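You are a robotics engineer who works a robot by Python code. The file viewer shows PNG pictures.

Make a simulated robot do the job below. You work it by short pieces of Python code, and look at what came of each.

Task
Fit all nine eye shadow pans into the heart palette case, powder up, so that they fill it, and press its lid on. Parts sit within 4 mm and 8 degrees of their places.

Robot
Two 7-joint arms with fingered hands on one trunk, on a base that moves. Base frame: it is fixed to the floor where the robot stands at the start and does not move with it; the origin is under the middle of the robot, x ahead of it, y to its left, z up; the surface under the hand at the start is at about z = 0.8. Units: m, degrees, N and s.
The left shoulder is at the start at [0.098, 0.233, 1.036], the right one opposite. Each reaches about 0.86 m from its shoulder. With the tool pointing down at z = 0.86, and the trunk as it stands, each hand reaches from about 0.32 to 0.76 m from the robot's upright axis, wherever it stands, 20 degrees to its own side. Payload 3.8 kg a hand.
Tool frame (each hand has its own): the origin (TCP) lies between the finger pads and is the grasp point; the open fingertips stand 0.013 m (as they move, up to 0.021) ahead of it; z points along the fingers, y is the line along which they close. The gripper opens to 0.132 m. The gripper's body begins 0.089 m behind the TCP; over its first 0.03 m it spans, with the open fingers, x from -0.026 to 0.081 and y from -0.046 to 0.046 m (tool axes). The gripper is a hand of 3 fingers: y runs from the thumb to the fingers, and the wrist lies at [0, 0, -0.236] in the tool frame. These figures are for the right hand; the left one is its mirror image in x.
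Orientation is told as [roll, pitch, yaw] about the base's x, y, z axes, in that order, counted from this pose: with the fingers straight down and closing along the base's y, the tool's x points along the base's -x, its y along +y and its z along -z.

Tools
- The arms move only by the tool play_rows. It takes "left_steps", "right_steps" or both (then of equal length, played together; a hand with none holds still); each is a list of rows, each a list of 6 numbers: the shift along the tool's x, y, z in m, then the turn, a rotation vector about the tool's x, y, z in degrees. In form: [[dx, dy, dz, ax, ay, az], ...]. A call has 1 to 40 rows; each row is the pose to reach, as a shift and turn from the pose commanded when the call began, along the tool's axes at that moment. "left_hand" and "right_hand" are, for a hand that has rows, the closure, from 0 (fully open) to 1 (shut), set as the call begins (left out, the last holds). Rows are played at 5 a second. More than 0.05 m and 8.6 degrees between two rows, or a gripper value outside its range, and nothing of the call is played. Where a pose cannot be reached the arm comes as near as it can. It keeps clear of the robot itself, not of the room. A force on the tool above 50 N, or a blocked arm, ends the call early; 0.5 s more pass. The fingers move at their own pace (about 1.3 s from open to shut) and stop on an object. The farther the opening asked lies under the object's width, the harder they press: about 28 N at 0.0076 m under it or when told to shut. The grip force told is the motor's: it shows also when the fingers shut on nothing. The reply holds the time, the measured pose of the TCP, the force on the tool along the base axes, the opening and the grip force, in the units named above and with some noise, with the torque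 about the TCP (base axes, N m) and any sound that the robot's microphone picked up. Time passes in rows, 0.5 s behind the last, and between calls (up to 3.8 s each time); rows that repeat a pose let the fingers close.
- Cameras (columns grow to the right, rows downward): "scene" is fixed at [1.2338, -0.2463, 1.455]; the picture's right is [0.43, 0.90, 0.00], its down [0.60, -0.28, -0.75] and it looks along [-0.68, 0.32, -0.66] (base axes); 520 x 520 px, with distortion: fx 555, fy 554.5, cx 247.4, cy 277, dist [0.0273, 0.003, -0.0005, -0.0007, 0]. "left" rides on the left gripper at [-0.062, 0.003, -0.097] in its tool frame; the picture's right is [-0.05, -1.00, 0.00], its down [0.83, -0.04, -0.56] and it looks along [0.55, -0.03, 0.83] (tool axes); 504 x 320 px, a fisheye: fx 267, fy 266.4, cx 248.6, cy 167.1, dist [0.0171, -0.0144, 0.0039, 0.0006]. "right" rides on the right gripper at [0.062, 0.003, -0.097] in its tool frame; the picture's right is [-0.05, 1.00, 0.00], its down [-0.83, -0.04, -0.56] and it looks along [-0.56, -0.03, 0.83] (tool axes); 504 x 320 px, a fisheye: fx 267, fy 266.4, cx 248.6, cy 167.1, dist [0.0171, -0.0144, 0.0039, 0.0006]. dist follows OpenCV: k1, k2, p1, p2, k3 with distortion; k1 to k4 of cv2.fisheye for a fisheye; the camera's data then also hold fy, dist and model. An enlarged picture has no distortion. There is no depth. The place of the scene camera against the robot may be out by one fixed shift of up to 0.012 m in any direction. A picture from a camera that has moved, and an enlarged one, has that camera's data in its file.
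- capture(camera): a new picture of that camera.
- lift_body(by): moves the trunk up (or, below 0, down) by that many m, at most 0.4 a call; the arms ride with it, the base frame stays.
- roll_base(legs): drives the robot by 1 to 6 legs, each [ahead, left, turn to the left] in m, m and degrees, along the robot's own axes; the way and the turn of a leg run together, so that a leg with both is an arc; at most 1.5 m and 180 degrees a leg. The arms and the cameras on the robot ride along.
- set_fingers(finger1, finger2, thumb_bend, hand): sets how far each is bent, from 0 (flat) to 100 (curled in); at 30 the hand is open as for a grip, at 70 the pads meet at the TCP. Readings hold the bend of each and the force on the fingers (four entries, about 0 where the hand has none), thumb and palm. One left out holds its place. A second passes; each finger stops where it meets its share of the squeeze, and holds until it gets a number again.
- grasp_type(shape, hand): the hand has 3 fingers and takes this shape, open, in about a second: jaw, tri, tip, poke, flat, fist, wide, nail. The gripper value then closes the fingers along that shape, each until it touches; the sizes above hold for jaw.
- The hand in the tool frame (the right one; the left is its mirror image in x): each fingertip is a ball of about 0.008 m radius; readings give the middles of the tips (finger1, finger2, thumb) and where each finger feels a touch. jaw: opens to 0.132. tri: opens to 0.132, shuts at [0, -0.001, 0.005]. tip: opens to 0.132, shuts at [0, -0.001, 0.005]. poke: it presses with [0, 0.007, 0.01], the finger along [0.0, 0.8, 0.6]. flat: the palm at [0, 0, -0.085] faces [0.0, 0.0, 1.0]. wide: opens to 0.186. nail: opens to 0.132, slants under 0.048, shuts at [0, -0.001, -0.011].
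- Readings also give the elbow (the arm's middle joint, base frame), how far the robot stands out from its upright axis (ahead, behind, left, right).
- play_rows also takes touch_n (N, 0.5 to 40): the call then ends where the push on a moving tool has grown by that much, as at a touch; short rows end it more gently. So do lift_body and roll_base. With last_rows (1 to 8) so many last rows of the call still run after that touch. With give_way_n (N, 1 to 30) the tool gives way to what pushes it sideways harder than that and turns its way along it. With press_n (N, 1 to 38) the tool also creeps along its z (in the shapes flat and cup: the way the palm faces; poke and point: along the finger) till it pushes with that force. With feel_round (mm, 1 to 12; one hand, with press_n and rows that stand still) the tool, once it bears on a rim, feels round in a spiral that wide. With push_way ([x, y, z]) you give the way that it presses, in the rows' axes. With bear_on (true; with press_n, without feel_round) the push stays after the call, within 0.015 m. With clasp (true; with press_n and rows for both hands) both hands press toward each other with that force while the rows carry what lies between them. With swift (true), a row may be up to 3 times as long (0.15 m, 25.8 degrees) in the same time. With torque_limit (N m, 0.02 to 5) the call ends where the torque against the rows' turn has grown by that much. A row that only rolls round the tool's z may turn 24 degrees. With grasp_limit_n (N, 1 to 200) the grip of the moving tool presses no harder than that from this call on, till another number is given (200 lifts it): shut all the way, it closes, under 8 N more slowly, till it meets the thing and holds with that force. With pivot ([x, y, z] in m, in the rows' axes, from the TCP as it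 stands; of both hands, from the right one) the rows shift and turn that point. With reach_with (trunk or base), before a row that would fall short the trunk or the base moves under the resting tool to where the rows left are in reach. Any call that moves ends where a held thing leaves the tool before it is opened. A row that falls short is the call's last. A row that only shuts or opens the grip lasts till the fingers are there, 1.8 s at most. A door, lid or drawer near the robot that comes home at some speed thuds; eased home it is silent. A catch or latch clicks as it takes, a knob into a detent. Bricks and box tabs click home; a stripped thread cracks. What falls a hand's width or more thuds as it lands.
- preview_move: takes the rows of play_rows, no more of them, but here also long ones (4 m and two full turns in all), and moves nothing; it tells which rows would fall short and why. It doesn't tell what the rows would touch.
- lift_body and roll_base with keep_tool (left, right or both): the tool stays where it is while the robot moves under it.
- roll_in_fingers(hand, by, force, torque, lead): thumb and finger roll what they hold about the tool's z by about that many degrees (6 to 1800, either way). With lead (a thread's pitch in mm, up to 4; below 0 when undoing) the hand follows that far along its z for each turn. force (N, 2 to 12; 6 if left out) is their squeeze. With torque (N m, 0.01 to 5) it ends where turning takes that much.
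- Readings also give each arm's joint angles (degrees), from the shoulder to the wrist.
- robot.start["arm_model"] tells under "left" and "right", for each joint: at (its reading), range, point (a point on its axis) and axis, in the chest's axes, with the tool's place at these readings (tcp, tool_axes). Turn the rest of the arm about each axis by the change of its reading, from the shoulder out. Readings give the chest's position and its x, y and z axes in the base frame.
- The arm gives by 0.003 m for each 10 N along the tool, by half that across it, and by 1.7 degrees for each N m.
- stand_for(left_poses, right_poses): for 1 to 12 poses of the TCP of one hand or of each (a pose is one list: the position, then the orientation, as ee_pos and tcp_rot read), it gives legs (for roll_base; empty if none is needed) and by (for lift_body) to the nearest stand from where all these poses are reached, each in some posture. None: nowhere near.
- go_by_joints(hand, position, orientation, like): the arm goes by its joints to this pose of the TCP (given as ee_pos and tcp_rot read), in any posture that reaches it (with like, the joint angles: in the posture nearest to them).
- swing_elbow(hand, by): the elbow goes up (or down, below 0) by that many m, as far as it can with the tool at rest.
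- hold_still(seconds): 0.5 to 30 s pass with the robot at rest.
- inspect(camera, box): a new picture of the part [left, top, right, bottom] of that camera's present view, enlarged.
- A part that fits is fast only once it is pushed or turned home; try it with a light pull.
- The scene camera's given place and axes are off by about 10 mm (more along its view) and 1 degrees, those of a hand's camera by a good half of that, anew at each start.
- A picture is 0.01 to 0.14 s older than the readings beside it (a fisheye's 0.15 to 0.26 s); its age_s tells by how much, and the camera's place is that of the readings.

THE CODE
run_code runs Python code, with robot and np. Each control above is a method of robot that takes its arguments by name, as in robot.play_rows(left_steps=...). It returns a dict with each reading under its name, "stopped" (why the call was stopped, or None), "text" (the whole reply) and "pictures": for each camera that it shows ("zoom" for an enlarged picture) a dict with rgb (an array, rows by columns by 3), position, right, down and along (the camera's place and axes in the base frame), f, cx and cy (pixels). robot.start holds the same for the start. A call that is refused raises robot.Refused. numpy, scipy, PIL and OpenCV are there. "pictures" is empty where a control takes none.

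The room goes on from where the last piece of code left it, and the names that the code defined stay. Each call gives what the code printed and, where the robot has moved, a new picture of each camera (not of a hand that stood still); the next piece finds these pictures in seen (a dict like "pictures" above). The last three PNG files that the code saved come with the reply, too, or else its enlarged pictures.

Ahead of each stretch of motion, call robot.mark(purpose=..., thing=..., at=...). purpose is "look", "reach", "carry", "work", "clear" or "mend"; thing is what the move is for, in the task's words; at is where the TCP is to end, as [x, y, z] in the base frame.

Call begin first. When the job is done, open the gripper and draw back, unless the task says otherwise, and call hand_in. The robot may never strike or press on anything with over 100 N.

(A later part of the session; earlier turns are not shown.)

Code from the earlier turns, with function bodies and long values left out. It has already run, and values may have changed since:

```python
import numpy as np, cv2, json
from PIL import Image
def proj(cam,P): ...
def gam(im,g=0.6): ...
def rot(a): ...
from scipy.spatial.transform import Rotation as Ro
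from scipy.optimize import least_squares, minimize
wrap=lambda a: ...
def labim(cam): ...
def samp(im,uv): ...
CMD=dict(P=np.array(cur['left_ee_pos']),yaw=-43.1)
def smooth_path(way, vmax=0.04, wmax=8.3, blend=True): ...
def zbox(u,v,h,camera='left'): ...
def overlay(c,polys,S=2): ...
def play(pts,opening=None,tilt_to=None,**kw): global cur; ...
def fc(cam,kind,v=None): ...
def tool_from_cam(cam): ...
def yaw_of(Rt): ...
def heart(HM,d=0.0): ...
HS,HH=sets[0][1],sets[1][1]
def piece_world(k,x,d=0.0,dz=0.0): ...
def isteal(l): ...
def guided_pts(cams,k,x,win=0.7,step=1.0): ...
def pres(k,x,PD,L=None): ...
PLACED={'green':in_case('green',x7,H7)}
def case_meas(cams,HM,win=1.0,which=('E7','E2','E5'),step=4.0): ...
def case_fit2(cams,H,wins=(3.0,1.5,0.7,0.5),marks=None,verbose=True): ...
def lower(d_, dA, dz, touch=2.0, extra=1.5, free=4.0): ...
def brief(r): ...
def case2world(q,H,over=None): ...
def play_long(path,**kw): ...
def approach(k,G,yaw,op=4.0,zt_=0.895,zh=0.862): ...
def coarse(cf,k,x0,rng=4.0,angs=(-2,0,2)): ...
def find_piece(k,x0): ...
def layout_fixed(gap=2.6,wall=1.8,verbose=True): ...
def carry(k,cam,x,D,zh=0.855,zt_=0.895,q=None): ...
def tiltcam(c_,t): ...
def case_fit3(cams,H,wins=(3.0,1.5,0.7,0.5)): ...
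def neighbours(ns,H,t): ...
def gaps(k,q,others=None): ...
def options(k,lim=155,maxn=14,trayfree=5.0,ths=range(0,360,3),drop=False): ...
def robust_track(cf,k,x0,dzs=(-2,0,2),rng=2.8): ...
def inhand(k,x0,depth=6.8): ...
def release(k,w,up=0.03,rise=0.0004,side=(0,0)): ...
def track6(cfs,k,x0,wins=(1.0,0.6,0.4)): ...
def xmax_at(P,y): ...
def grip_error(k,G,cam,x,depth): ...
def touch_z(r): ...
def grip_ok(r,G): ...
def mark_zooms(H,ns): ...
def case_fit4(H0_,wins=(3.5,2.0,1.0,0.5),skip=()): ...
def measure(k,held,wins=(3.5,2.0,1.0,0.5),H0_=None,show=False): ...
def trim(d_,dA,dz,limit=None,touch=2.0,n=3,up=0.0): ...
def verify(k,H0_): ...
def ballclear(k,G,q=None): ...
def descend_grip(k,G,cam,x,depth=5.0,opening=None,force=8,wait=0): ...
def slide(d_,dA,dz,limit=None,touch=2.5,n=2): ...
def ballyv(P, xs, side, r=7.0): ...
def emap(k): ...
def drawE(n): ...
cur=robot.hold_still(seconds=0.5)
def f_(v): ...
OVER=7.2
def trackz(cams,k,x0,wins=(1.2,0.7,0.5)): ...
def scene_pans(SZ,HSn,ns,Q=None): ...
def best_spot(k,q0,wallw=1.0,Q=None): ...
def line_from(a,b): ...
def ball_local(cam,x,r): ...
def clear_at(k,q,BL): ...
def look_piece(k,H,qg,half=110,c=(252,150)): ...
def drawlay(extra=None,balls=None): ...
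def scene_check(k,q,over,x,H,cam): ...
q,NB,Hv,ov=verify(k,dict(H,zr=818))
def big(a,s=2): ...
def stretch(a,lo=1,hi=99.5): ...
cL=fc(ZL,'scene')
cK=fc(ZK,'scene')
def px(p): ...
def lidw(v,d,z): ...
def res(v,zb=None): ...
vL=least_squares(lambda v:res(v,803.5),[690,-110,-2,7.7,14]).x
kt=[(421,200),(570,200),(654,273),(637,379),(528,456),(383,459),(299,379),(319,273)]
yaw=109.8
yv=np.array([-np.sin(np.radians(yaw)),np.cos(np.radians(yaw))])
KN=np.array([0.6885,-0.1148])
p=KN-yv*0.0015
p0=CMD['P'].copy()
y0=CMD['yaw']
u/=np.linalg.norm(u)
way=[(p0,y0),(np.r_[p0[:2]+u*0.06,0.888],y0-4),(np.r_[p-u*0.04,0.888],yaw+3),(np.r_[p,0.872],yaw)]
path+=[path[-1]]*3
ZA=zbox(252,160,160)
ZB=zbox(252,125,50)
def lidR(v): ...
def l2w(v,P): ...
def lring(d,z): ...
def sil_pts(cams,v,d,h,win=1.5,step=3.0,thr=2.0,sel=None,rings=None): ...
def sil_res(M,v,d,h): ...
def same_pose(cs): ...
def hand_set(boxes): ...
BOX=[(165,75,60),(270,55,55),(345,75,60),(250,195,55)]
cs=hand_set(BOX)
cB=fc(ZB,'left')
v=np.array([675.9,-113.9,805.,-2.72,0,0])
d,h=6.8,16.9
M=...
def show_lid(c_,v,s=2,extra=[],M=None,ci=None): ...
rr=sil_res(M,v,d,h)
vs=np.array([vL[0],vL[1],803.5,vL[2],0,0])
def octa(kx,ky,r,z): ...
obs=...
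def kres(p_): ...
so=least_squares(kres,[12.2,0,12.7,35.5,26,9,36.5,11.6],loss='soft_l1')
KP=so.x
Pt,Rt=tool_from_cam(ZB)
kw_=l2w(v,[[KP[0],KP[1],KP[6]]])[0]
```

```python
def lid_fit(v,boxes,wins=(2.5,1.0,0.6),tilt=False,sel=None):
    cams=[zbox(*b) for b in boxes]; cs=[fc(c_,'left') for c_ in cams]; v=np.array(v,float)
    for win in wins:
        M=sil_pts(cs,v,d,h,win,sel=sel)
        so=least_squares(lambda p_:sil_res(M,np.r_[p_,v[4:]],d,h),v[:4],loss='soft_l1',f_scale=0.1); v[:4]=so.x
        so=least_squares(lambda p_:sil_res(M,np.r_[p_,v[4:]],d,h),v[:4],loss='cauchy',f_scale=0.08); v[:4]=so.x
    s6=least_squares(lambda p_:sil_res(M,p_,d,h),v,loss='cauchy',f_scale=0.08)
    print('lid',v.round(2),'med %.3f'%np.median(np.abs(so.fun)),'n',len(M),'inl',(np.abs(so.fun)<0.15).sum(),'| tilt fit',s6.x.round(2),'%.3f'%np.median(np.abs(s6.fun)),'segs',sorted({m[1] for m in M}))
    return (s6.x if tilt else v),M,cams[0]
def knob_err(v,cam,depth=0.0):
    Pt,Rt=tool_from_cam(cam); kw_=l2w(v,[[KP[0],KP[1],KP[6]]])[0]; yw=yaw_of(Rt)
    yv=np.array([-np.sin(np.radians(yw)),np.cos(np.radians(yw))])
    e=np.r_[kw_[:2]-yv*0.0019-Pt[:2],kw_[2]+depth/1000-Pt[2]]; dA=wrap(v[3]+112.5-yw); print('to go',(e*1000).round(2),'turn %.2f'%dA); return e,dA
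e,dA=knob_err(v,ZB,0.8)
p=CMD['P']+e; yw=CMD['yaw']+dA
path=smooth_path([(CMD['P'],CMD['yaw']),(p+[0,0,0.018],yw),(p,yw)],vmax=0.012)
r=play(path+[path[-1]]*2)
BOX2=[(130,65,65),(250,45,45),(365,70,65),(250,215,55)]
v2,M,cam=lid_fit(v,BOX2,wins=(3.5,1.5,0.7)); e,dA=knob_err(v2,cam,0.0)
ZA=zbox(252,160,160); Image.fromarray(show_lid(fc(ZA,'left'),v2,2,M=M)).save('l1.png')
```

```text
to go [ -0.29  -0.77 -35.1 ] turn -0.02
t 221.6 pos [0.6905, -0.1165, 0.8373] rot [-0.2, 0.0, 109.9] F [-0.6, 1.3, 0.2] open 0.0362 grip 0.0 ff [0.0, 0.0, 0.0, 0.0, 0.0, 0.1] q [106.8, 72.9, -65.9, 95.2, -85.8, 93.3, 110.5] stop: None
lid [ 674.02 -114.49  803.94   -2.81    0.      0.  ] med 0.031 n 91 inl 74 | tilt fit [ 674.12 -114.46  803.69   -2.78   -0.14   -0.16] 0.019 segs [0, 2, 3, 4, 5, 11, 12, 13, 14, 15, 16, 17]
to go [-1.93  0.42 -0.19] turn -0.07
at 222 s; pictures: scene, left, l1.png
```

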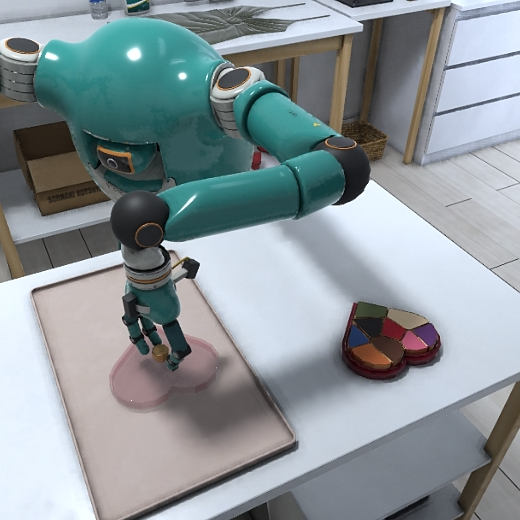

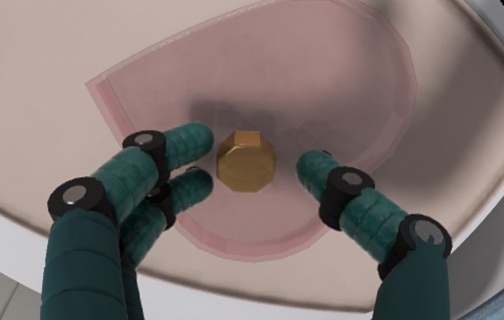

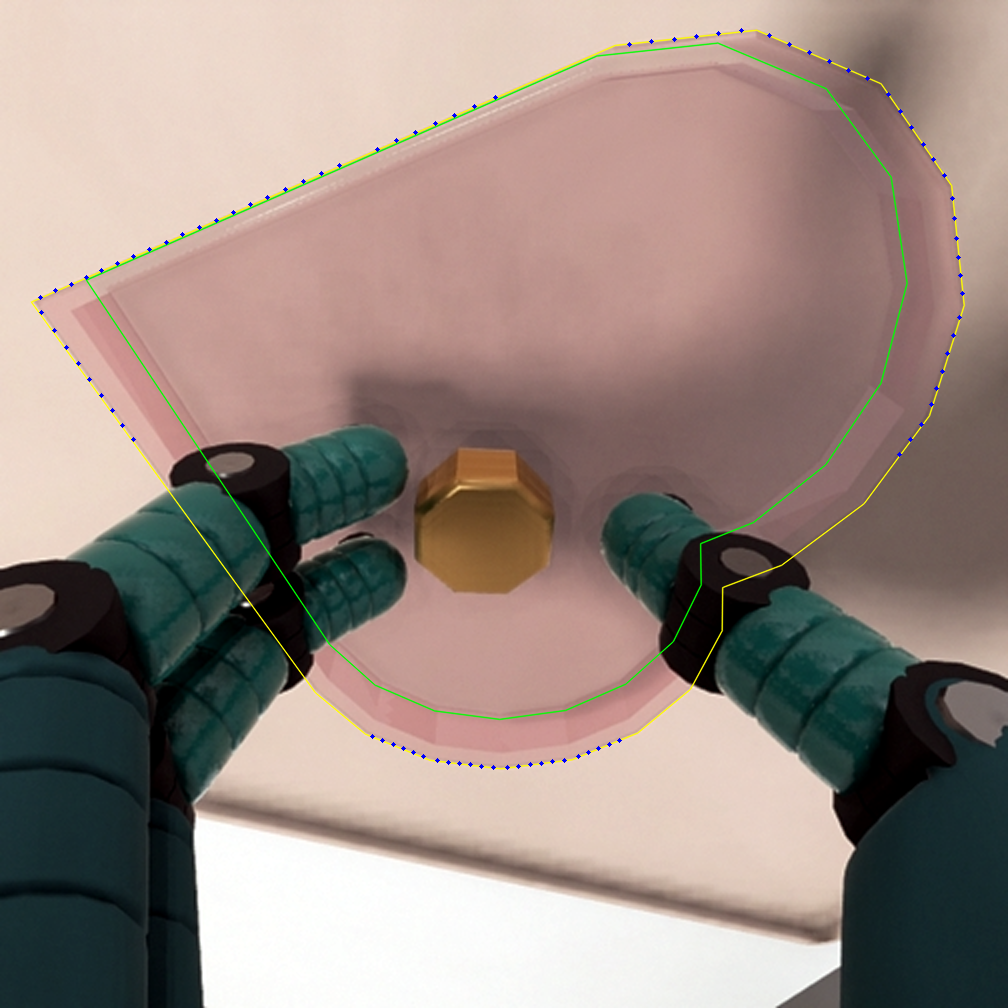

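```python
tg=np.r_[CMD['P']+e,CMD['yaw']+dA]
r=play([tg]*5,opening=0.0,grasp_limit_n=20)
print(r['left_touch'],r['left_fingertips'],[l for l in r['text'].split('\n') if 'mean' in l or 'torque' in l])
v3,M,cam=lid_fit(v2,BOX2,wins=(3.0,1.5,0.7)); e,dA=knob_err(v3,cam,0.0)
ZA=zbox(252,160,160); Image.fromarray(show_lid(fc(ZA,'left'),v3,2,M=M)).save('l1.png')
```

```text
t 223.1 pos [0.6891, -0.1144, 0.8382] rot [-0.2, 0.0, 109.9] F [0.3, -0.2, -0.2] open 0.0182 grip 13.4 ff [5.3, 4.0, 0.1, 0.0, 9.8, 0.0] q [106.7, 73.0, -65.9, 95.6, -85.8, 93.3, 110.8] stop: None
[[-0.0083, 0.0134, 0.0055], [0.0083, 0.0129, 0.0056], [-0.0007, -0.0089, 0.0038]] [[-0.0123, 0.0179, 0.0051], [0.0111, 0.0168, 0.0051], [-0.0006, -0.0169, 0.0038]] ['left_mean force: [-0.24, 0.02, 0.32]', 'left_wrist_torque: [0.0, 0.02, 0.0]', 'right_mean force: [-0.17, -0.18, -0.19]', 'right_wrist_torque: [0.01, -0.02, 0.01]']
lid [ 674.91 -114.87  803.47   -2.72    0.      0.  ] med 0.035 n 90 inl 73 | tilt fit [ 674.93 -114.89  803.36   -2.64   -0.11   -0.13] 0.023 segs [0, 1, 2, 3, 4, 5, 11, 12, 13, 14, 15, 16, 17]
to go [ 0.35  0.21 -0.63] turn -0.03
at 223 s; pictures: scene, left, l1.png
```

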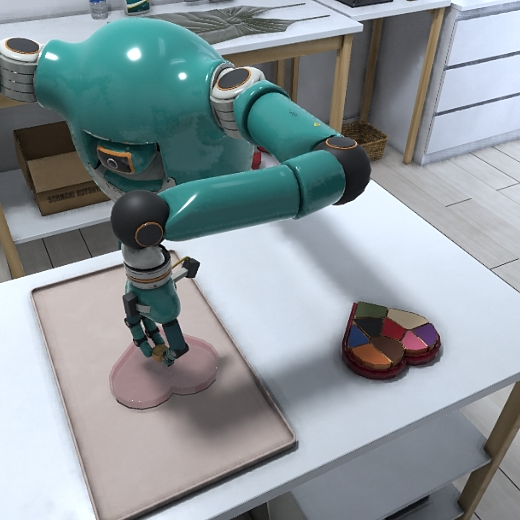

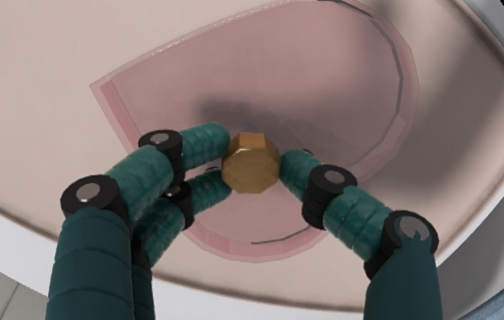

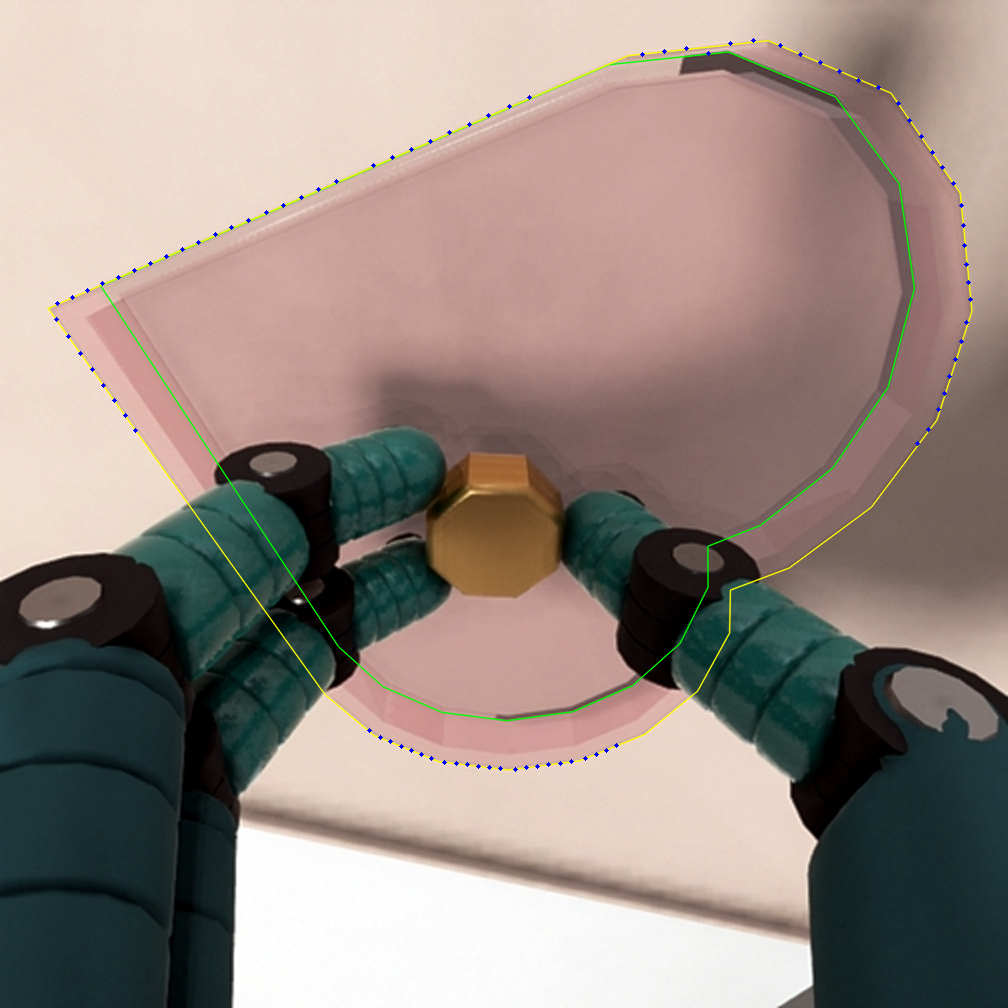

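```python
Pt,Rt=tool_from_cam(cam); LH=(Pt.copy(),Rt.copy(),v3.copy())
D=0.68-v3[3]; xy=(np.array([772.2,222.6])+rot(D)@(Pt[:2]*1000-v3[:2]))/1000; p0=CMD['P'].copy(); y0=CMD['yaw']; yw=y0+D
robot.mark(purpose='carry',thing='lid of the palette case',at=[float(xy[0]),float(xy[1]),0.849])
u=xy-p0[:2]; u/=np.linalg.norm(u)
way=[(p0,y0),(p0+[0,0,0.035],y0),(np.r_[p0[:2]+u*0.06,0.895],y0+0.15*D),(np.r_[xy-u*0.02,0.892],yw),(np.r_[xy,0.866],yw)]
path=smooth_path(way,vmax=0.028); path+=[path[-1]]*4; print(len(path),'rows')
r=play_long(path); assert not cur['stopped']
print(r['left_touch'],[l for l in r['text'].split('\n') if 'left_mean' in l or 'left_wrist' in l])
def lid_now(cam):
    Pt0,Rt0,v0=LH; Pt,Rt=tool_from_cam(cam); dR=Rt@Rt0.T
    return np.r_[(dR@(v0[:3]/1000-Pt0)+Pt)*1000,v0[3]+wrap(yaw_of(Rt)-yaw_of(Rt0)),0,0]
ZA=zbox(252,160,160); vg=lid_now(ZA); print('predicted',vg.round(2))
Image.fromarray(big(ZA['rgb'])).save('l1.png')
sz=zbox(391,335,62,'scene'); Image.fromarray(big(gam(sz['rgb'],0.75))).save('s.png')
```

```text
21 rows
t 227.4 pos [0.7861, 0.2228, 0.8662] rot [-0.1, -0.1, 113.2] F [0.8, 0.1, -0.3] open 0.0176 grip 19.8 ff [10.0, 8.0, 0.1, 0.0, 17.5, 0.1] q [96.5, 121.6, -75.0, 97.6, -70.4, 81.7, 66.5] stop: None
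[[-0.0094, 0.0128, 0.0052], [0.0081, 0.0113, 0.0057], [-0.0002, -0.0091, 0.0043]] ['left_mean force: [0.18, -0.14, -0.9]', 'left_wrist_torque: [0.02, 0.01, 0.0]']
predicted [771.9  222.46 829.93   0.49   0.     0.  ]
at 227 s; pictures: scene, left, l1.png, s.png
```

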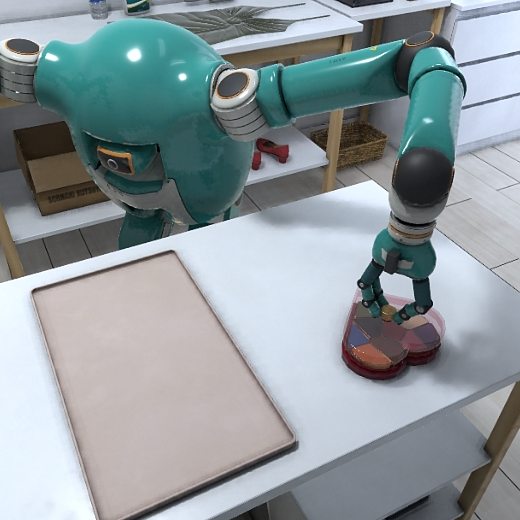

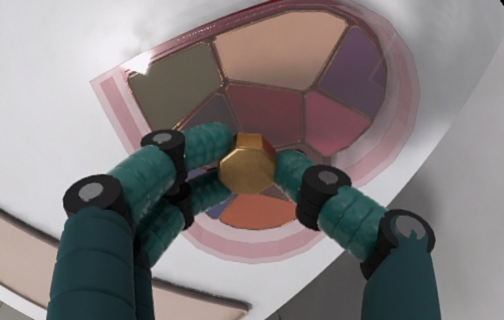

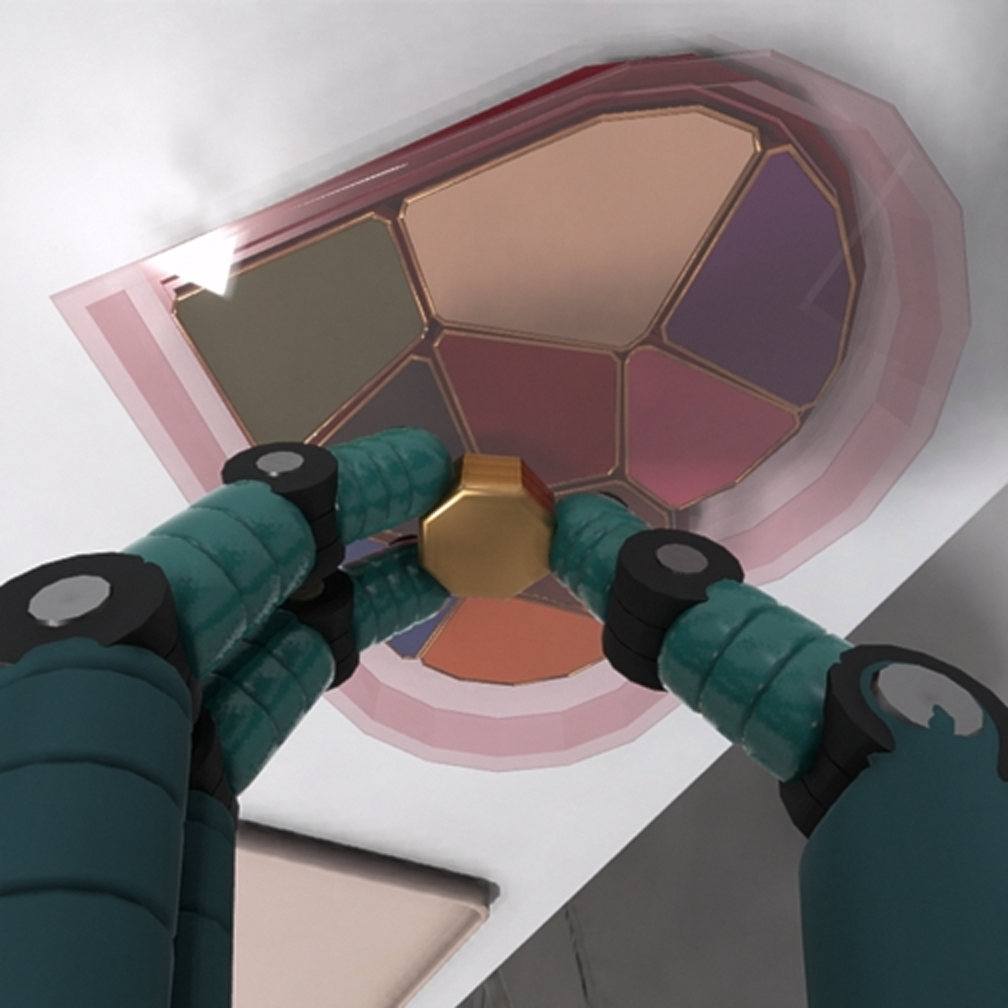

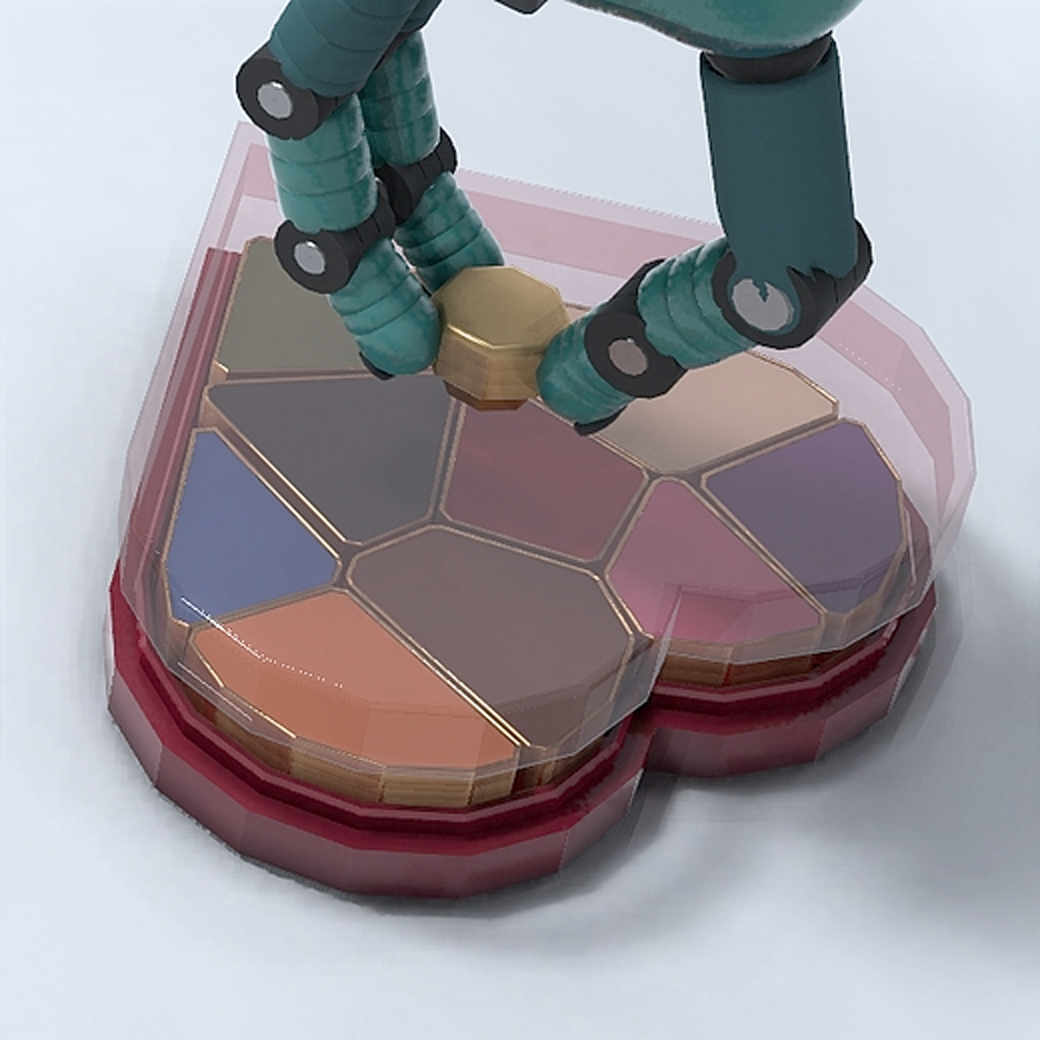

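```python
def pans_fit(cams,H0_,wins=(2.0,1.0,0.5),ns=None,tilt=True):
    # case pose (with tilt) from the pans seen through the lid
    u=np.array([H0_['x'],H0_['y'],H0_['zr'],H0_['a'],0,0],float); ns=ns or list(PLACED)
    def pose(u,n):
        P=l2w(u,[np.r_[PLACED[n][1:],OVER]])[0]*1000; return np.r_[P,u[3]+PLACED[n][0],u[4],u[5]]
    for w in wins:
        PDs={n:guided_pts(cams,n,pose(u,n),w,1.5) for n in ns}; PDs={n:P for n,P in PDs.items() if len(P)>8}
        f_=lambda v_:np.concatenate([pres(n,pose(v_,n),P) for n,P in PDs.items()]+[v_[4:]*(1.0 if tilt else 100)])
        so=least_squares(f_,u,loss='soft_l1',f_scale=0.15); so=least_squares(f_,so.x,loss='cauchy',f_scale=0.15); u=so.x
    print('case from pans',u.round(2),'med %.3f'%np.median(np.abs(so.fun)),{n:len(P) for n,P in PDs.items()}); return u
def rel(v,u):
    Ru=lidR(u); Rr=Ru.T@lidR(v); t_=Ru.T@(v[:3]-u[:3]); rv=np.degrees(Ro.from_matrix(Rr).as_rotvec())
    B=(l2w(v,lring(3.9,0))*1000-u[:3])@Ru
    print('  lid in case: shift',t_.round(2),'tilt x,y',rv[:2].round(2),'turn %.2f'%rv[2],'| lower edge over rim %.1f..%.1f'%(B[:,2].min(),B[:,2].max())); return t_,rv
BOX3=[(130,80,60),(230,45,45),(365,70,65),(375,140,55),(250,225,55)]
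v4,M,cam=lid_fit(vg,BOX3,wins=(3.0,1.5,0.7),tilt=True); v4,M,cam=lid_fit(v4,BOX3,wins=(1.0,0.6),tilt=True)
PB=[(175,90,55),(270,65,60),(335,100,60),(250,190,45)]
u4=pans_fit([fc(zbox(*b),'left') for b in PB],dict(x=772,y=222.6,zr=817.8,a=0.68))
t_,rv=rel(v4,u4)
Image.fromarray(show_lid(fc(ZA,'left'),v4,2,M=M,extra=[(piece_world(n,np.r_[l2w(u4,[np.r_[PLACED[n][1:],OVER]])[0]*1000,u4[3]+PLACED[n][0]],0.0),(0,255,255)) for n in PLACED])).save('l1.png')
SB=[(365,305,35),(415,315,35),(365,350,35),(412,350,35)]
def scene_lid(v0,wins=(3,1.5,0.7),sel=None):
    cs=[fc(zbox(*b,'scene'),'scene') for b in SB]; vs=np.array(v0,float)
    for win in wins:
        Ms=sil_pts(cs,vs,d,16.35,win,sel=sel); so=least_squares(lambda p_:sil_res(Ms,np.r_[p_[:2],v0[2],p_[2],v0[4:]],d,16.35),vs[[0,1,3]],loss='soft_l1',f_scale=0.1)
        so=least_squares(lambda p_:sil_res(Ms,np.r_[p_[:2],v0[2],p_[2],v0[4:]],d,16.35),so.x,loss='cauchy',f_scale=0.1); vs[[0,1,3]]=so.x
    print('scene lid',vs.round(2),'n',len(Ms),'med %.3f'%np.median(np.abs(so.fun)),'inl',(np.abs(so.fun)<0.2).sum()); return vs,Ms
uS=np.array([HS['x'],HS['y'],HS['zr'],HS['a'],0,0])
v0=np.r_[l2w(uS,[t_+[0,0,0.55]])[0]*1000,HS['a']+rv[2],rv[:2]]
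vS,Ms=scene_lid(v0); rel(vS,uS)
Image.fromarray(overlay(dict(fc(sz,'scene'),rgb=gam(sz['rgb'],0.8)),[(l2w(vS,lring(d,0)),(0,255,0)),(l2w(vS,lring(d,16.35)),(255,255,0))],2)).save('s.png')
```

```text
lid [771.89 222.52 830.38  -1.35   0.     0.  ] med 0.156 n 115 inl 56 | tilt fit [771.06 222.23 829.89  -0.83   0.4   -1.49] 0.033 segs [0, 2, 3, 4, 5, 9, 10, 11, 12, 13, 14, 15, 16, 17]
lid [771.19 222.13 829.83  -0.7    0.4   -1.49] med 0.039 n 115 inl 101 | tilt fit [771.27 222.18 829.89  -0.76   0.35  -1.34] 0.035 segs [0, 2, 3, 4, 5, 9, 10, 11, 12, 13, 14, 15, 16, 17]
case from pans [771.46 222.14 816.25   0.63   0.05  -0.06] med 0.055 {'green': 110, 'purple': 97, 'cream': 147, 'pink': 100, 'orange': 69, 'brown': 18, 'black': 52, 'red': 88}
  lid in case: shift [-0.18  0.05 13.64] tilt x,y [ 0.3  -1.28] turn -1.39 | lower edge over rim 12.2..15.6
scene lid [769.38 221.87 830.09  -0.69   0.3   -1.28] n 148 med 0.123 inl 79
  lid in case: shift [-0.13 -0.46 14.19] tilt x,y [ 0.29 -1.28] turn -1.41 | lower edge over rim 12.7..16.1
at 227 s; pictures: l1.png, s.png
```

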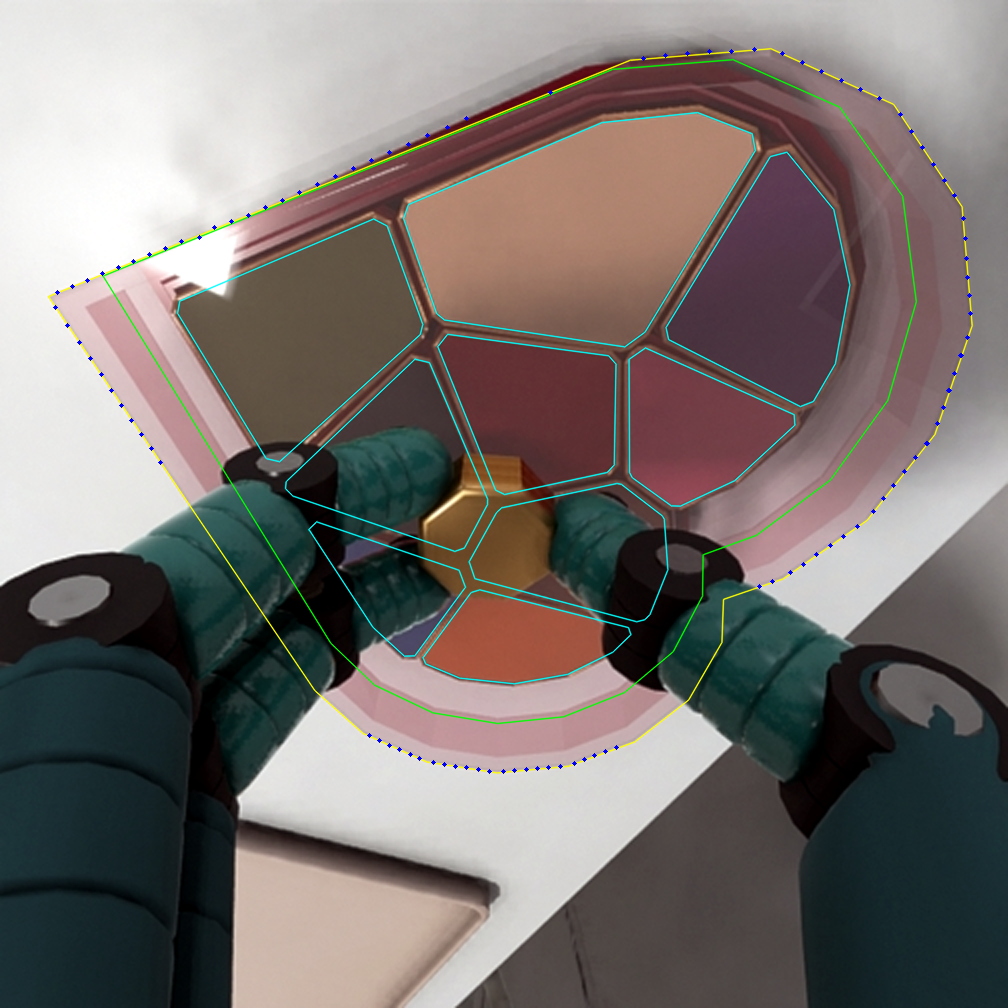

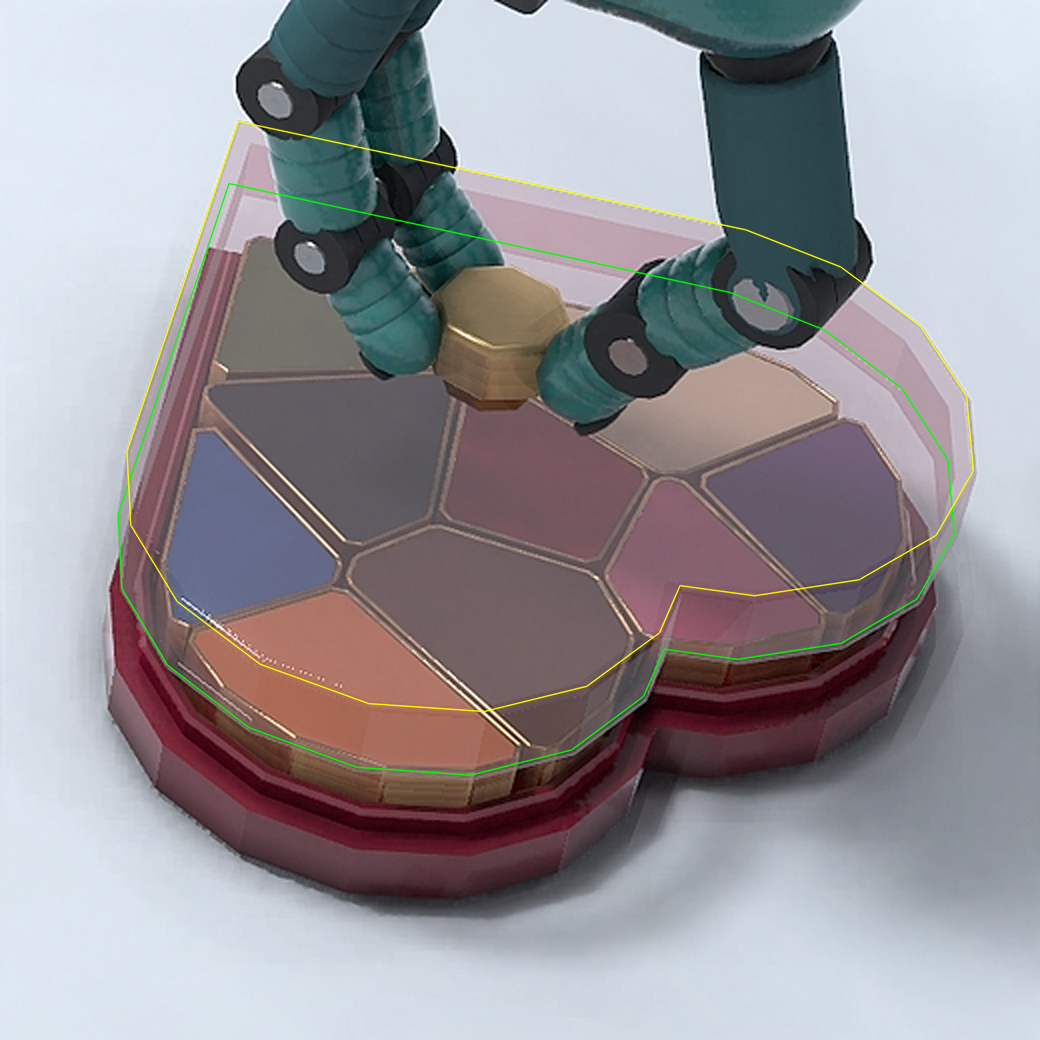

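```python
def lid_corr(v,u,cam,over,bias=(0,0)):
    Pt,Rt=tool_from_cam(cam); tgt=u.copy(); tgt[:3]=l2w(u,[[bias[0],bias[1],over]])[0]*1000
    dR=lidR(tgt)@lidR(v).T; newP=(dR@(Pt*1000-v[:3])+tgt[:3])/1000; rv=np.degrees(Ro.from_matrix(dR).as_rotvec())
    print('  move',((newP-Pt)*1000).round(2),'turn',rv.round(2)); return newP-Pt,rv
e,rv=lid_corr(v4,u4,cam,2.5,bias=(0,0.2))
p0=CMD['P'].copy(); y0=CMD['yaw']; n=8; path=[]
for i in range(1,n+1):
    f=min(1,i/4); path.append(np.r_[p0[:2]+e[:2]*f,p0[2]+e[2]*i/n,y0+rv[2]*f])
path+=[path[-1]]*3; tl=CMD['tilt']+rv[:2]
r=play(path,tilt_to=tl,touch_n=3.0)
def lid_meas(u_prev,vguess):
    v,M,cam=lid_fit(vguess,BOX3,wins=(2.5,1.2,0.7),tilt=True); v,M,cam=lid_fit(v,BOX3,wins=(1.0,0.6),tilt=True)
    u=pans_fit([fc(zbox(*b),'left') for b in PB],dict(x=u_prev[0],y=u_prev[1],zr=u_prev[2],a=u_prev[3]),wins=(2.5,1.5,0.8,0.5))
    t_,rv=rel(v,u)
    ZA=zbox(252,160,160); Image.fromarray(show_lid(fc(ZA,'left'),v,2,M=M,extra=[(piece_world(n,np.r_[l2w(u,[np.r_[PLACED[n][1:],OVER]])[0]*1000,u[3]+PLACED[n][0]],0.0),(0,255,255)) for n in PLACED])).save('l1.png')
    v0=np.r_[l2w(uS,[t_+[0,0,0.55]])[0]*1000,HS['a']+rv[2],rv[:2]]
    vS,Ms=scene_lid(v0,wins=(1.5,0.7)); rel(vS,uS)
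    sz=zbox(391,335,62,'scene'); Image.fromarray(big(gam(sz['rgb'],0.75))).save('s.png')
    return v,u,cam,t_,rv
def lid_follow(vp,camp,cam):
    Pt0,Rt0=tool_from_cam(camp); Pt,Rt=tool_from_cam(cam); dR=Rt@Rt0.T; R=dR@lidR(vp); a=np.degrees(np.arctan2(R[1,0],R[0,0]))
    tv=np.degrees((Ro.from_matrix(R)*Ro.from_euler('z',-a,degrees=True)).as_rotvec())
    return np.r_[(dR@(vp[:3]/1000-Pt0)+Pt)*1000,a,tv[:2]]
v5,u5,cam5,t_,rv=lid_meas(u4,lid_follow(v4,cam,zbox(252,160,100)))
```

```text
move [  0.97   0.71 -11.47] turn [-0.31  1.28  1.39]
t 229.8 pos [0.7866, 0.2244, 0.8545] rot [1.4, -0.2, 114.2] F [0.2, -0.7, 0.0] open 0.0176 grip 20.5 ff [9.9, 7.9, 0.1, 0.0, 17.4, 0.1] q [95.4, 120.8, -76.2, 96.3, -69.1, 80.5, 66.0] stop: None
lid [771.84 222.77 820.78   0.22  -0.16   0.1 ] med 0.031 n 116 inl 105 | tilt fit [771.85 222.78 820.8    0.21  -0.17   0.13] 0.031 segs [0, 2, 3, 4, 5, 9, 10, 11, 12, 13, 14, 15, 16, 17]
lid [771.85 222.78 820.8    0.21  -0.17   0.13] med 0.029 n 112 inl 107 | tilt fit [771.86 222.79 820.81   0.2   -0.17   0.16] 0.028 segs [0, 2, 3, 4, 5, 9, 10, 11, 12, 13, 14, 15, 16, 17]
case from pans [771.93 222.   818.5    0.57  -0.09  -0.05] med 0.065 {'green': 105, 'purple': 95, 'cream': 143, 'pink': 77, 'orange': 42, 'blue': 23, 'brown': 25, 'black': 36, 'red': 74}
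  lid in case: shift [-0.06  0.78  2.31] tilt x,y [-0.08  0.21] turn -0.37 | lower edge over rim 2.0..2.6
scene lid [770.22 222.98 818.76   0.75  -0.08   0.21] n 118 med 0.187 inl 62
  lid in case: shift [0.73 0.63 2.86] tilt x,y [-0.08  0.21] turn 0.03 | lower edge over rim 2.5..3.1
at 230 s; pictures: scene, left, l1.png, s.png
```

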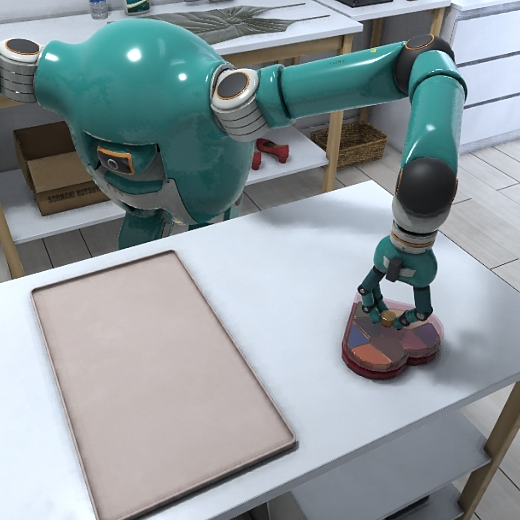

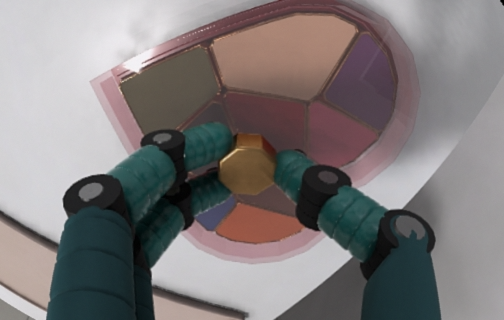

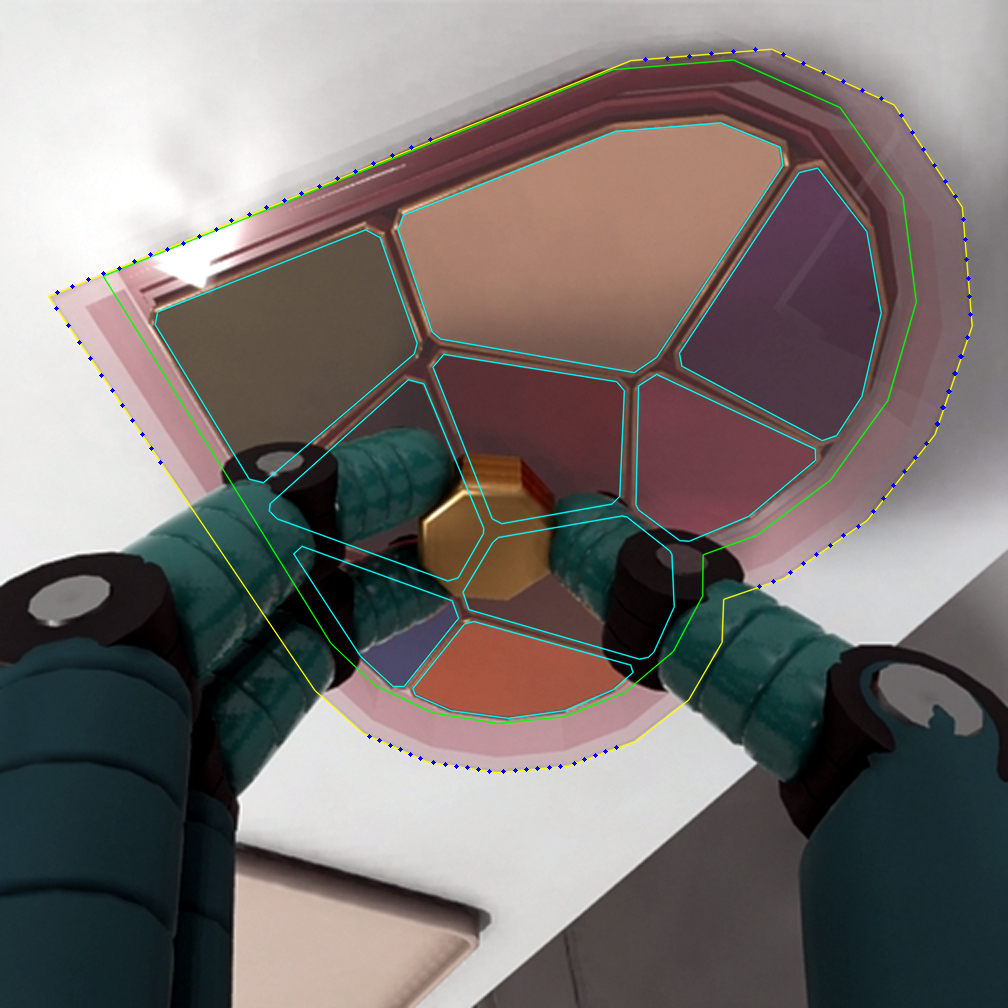

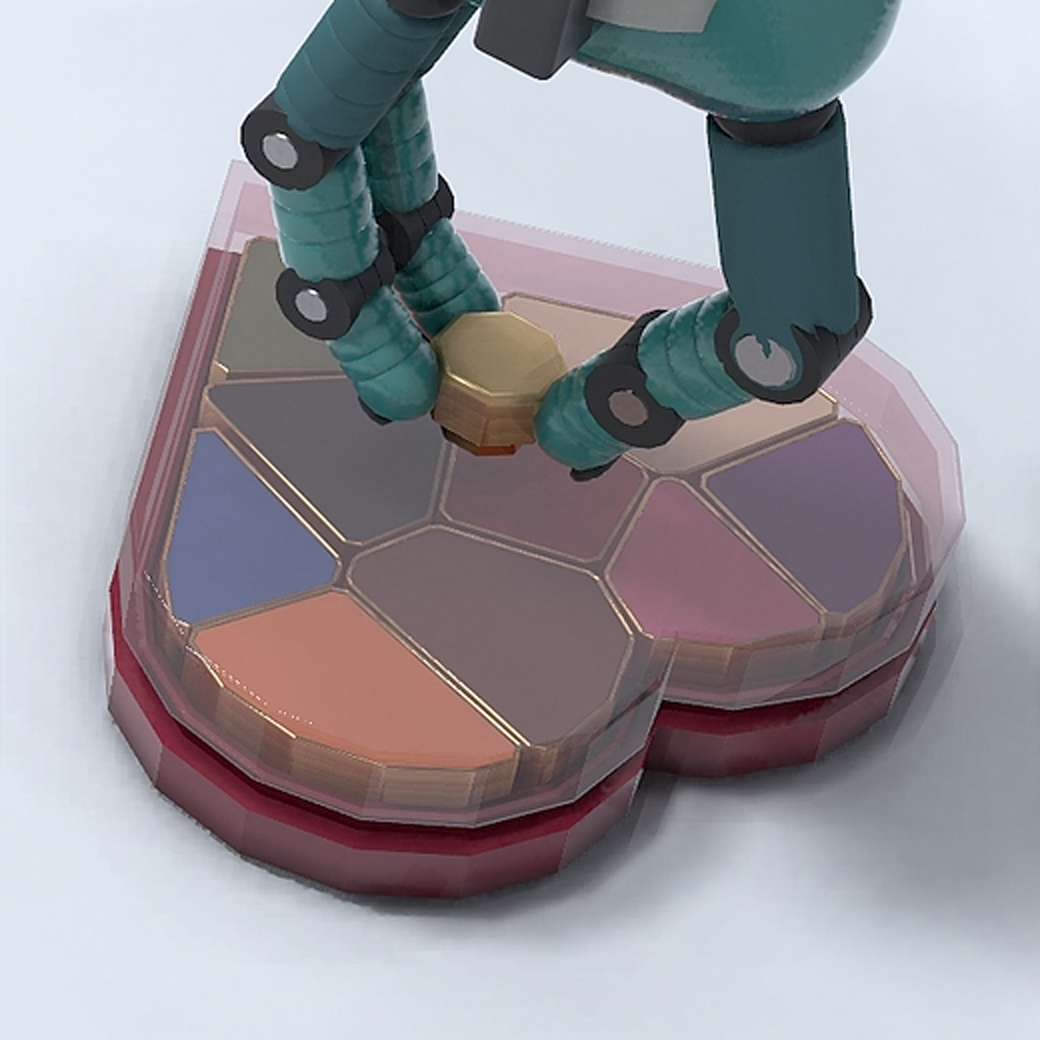

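```python
robot.mark(purpose='carry',thing='lid of the palette case',at=[0.7866,0.2237,0.847])
r=trim(np.array([-0.0002,-0.00068]),0.3,8.0,touch=3.0,n=2)
print(r['text'])
v6,u6,cam6,t_,rv=lid_meas(u5,lid_follow(v5,cam5,zbox(252,160,100)))
```

```text
t 232.9 pos [0.786, 0.2236, 0.8499] rot [1.2, -0.1, 114.8] F [-0.4, 0.1, 0.5] open 0.0162 grip 19.7 ff [9.5, 8.6, 0.0, 0.1, 17.9, 0.0] q [94.8, 120.7, -76.5, 96.8, -69.3, 79.2, 66.9] stop: stopped in row 13 (left hand): the force on the tool changed by as much as was asked; the 
['left_touch: [[-0.0088, 0.0129, 0.0047], [0.008, 0.0119, 0.0047], [-0.0001, -0.0099, 0.0053]]']
t: 232.9
left_ee_pos: [0.786, 0.2236, 0.8499]
left_tcp_rot: [1.2, -0.1, 114.8]
left_ft_force: [-0.4, 0.1, 0.5]
left_wrist_torque: [0.02, -0.04, 0.0]
left_opening: 0.0162
left_gripper_force: 19.7
left_shape: jaw
left_bend: [65.0, 65.0, 66.0]
left_finger forces: [9.5, 8.6, 0.0, 0.1, 17.9, 0.0]
left_fingertips: [[-0.0119, 0.0173, 0.0053], [0.0116, 0.0157, 0.0052], [-0.0003, -0.0149, 0.0047]]
left_touch: [[-0.0088, 0.0129, 0.0047], [0.008, 0.0119, 0.0047], [-0.0001, -0.0099, 0.0053]]
left_joint angles: [94.8, 120.7, -76.5, 96.8, -69.3, 79.2, 66.9]
left_elbow: [0.5546, 0.3991, 1.1336]
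right_ee_pos: [0.2377, -0.3423, 1.0252]
right_tcp_rot: [-0.1, -0.1, -43.2]
right_ft_force: [0.4, -0.1, 0.0]
right_wrist_torque: [-0.02, -0.01, 0.0]
right_opening: 0.1321
right_gripper_force: 0.0
right_shape: jaw
right_bend: [30.0, 30.0, 30.0]
right_finger forces: [0.0, 0.0, 0.0, 0.1, 0.0, 0.1]
right_fingertips: [[0.0124, 0.0744, 0.005], [-0.0128, 0.074, 0.0048], [0.0, -0.0753, 0.0044]]
right_joint angles: [120.8, 80.7, -44.1, 119.6, 122.6, -114.7, -12.5]
right_elbow: [0.0061, -0.4688, 1.122]
left joints allow a turn about the tool's z of: [240.0, -100.0]
trunk travel left (down, up): [-0.329, 0.153]
robot x, y, heading: [0.1076, 0.0813, -43.1]
stands out: [0.436, 0.283, 0.631, 0.542]
chest position: [0.1448, 0.0437, 1.0283]
chest axes: [[0.6272, -0.5886, -0.5101], [0.6843, 0.7292, 0.0], [0.3719, -0.3491, 0.8601]]
stops so far: 1
stopped in row 13 (left hand): the force on the tool changed by as much as was asked; the commanded pose now lies on the row's line, as far along as the tool got
lid [770.93 222.5  813.69   0.58  -0.11  -0.02] med 0.073 n 118 inl 85 | tilt fit [770.74 222.33 813.45   0.84   0.14  -0.51] 0.048 segs [0, 2, 3, 4, 5, 9, 10, 11, 12, 13, 14, 15, 16, 17]
lid [770.74 222.34 813.45   0.85   0.14  -0.51] med 0.048 n 116 inl 95 | tilt fit [770.74 222.33 813.44   0.85   0.15  -0.53] 0.050 segs [0, 2, 3, 4, 5, 9, 10, 11, 12, 13, 14, 15, 16, 17]
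case from pans [771.68 222.43 817.33   0.74  -0.08  -0.04] med 0.067 {'green': 104, 'purple': 79, 'cream': 138, 'pink': 69, 'orange': 38, 'blue': 23, 'brown': 27, 'black': 30, 'red': 65}
  lid in case: shift [-0.94 -0.08 -3.89] tilt x,y [ 0.22 -0.49] turn 0.12 | lower edge over rim -4.4..-3.1
scene lid [770.07 222.61 812.56   0.8    0.22  -0.49] n 105 med 0.070 inl 67
  lid in case: shift [ 0.58  0.27 -3.34] tilt x,y [ 0.22 -0.49] turn 0.08 | lower edge over rim -3.9..-2.5
at 233 s; pictures: scene, left, l1.png, s.png
```

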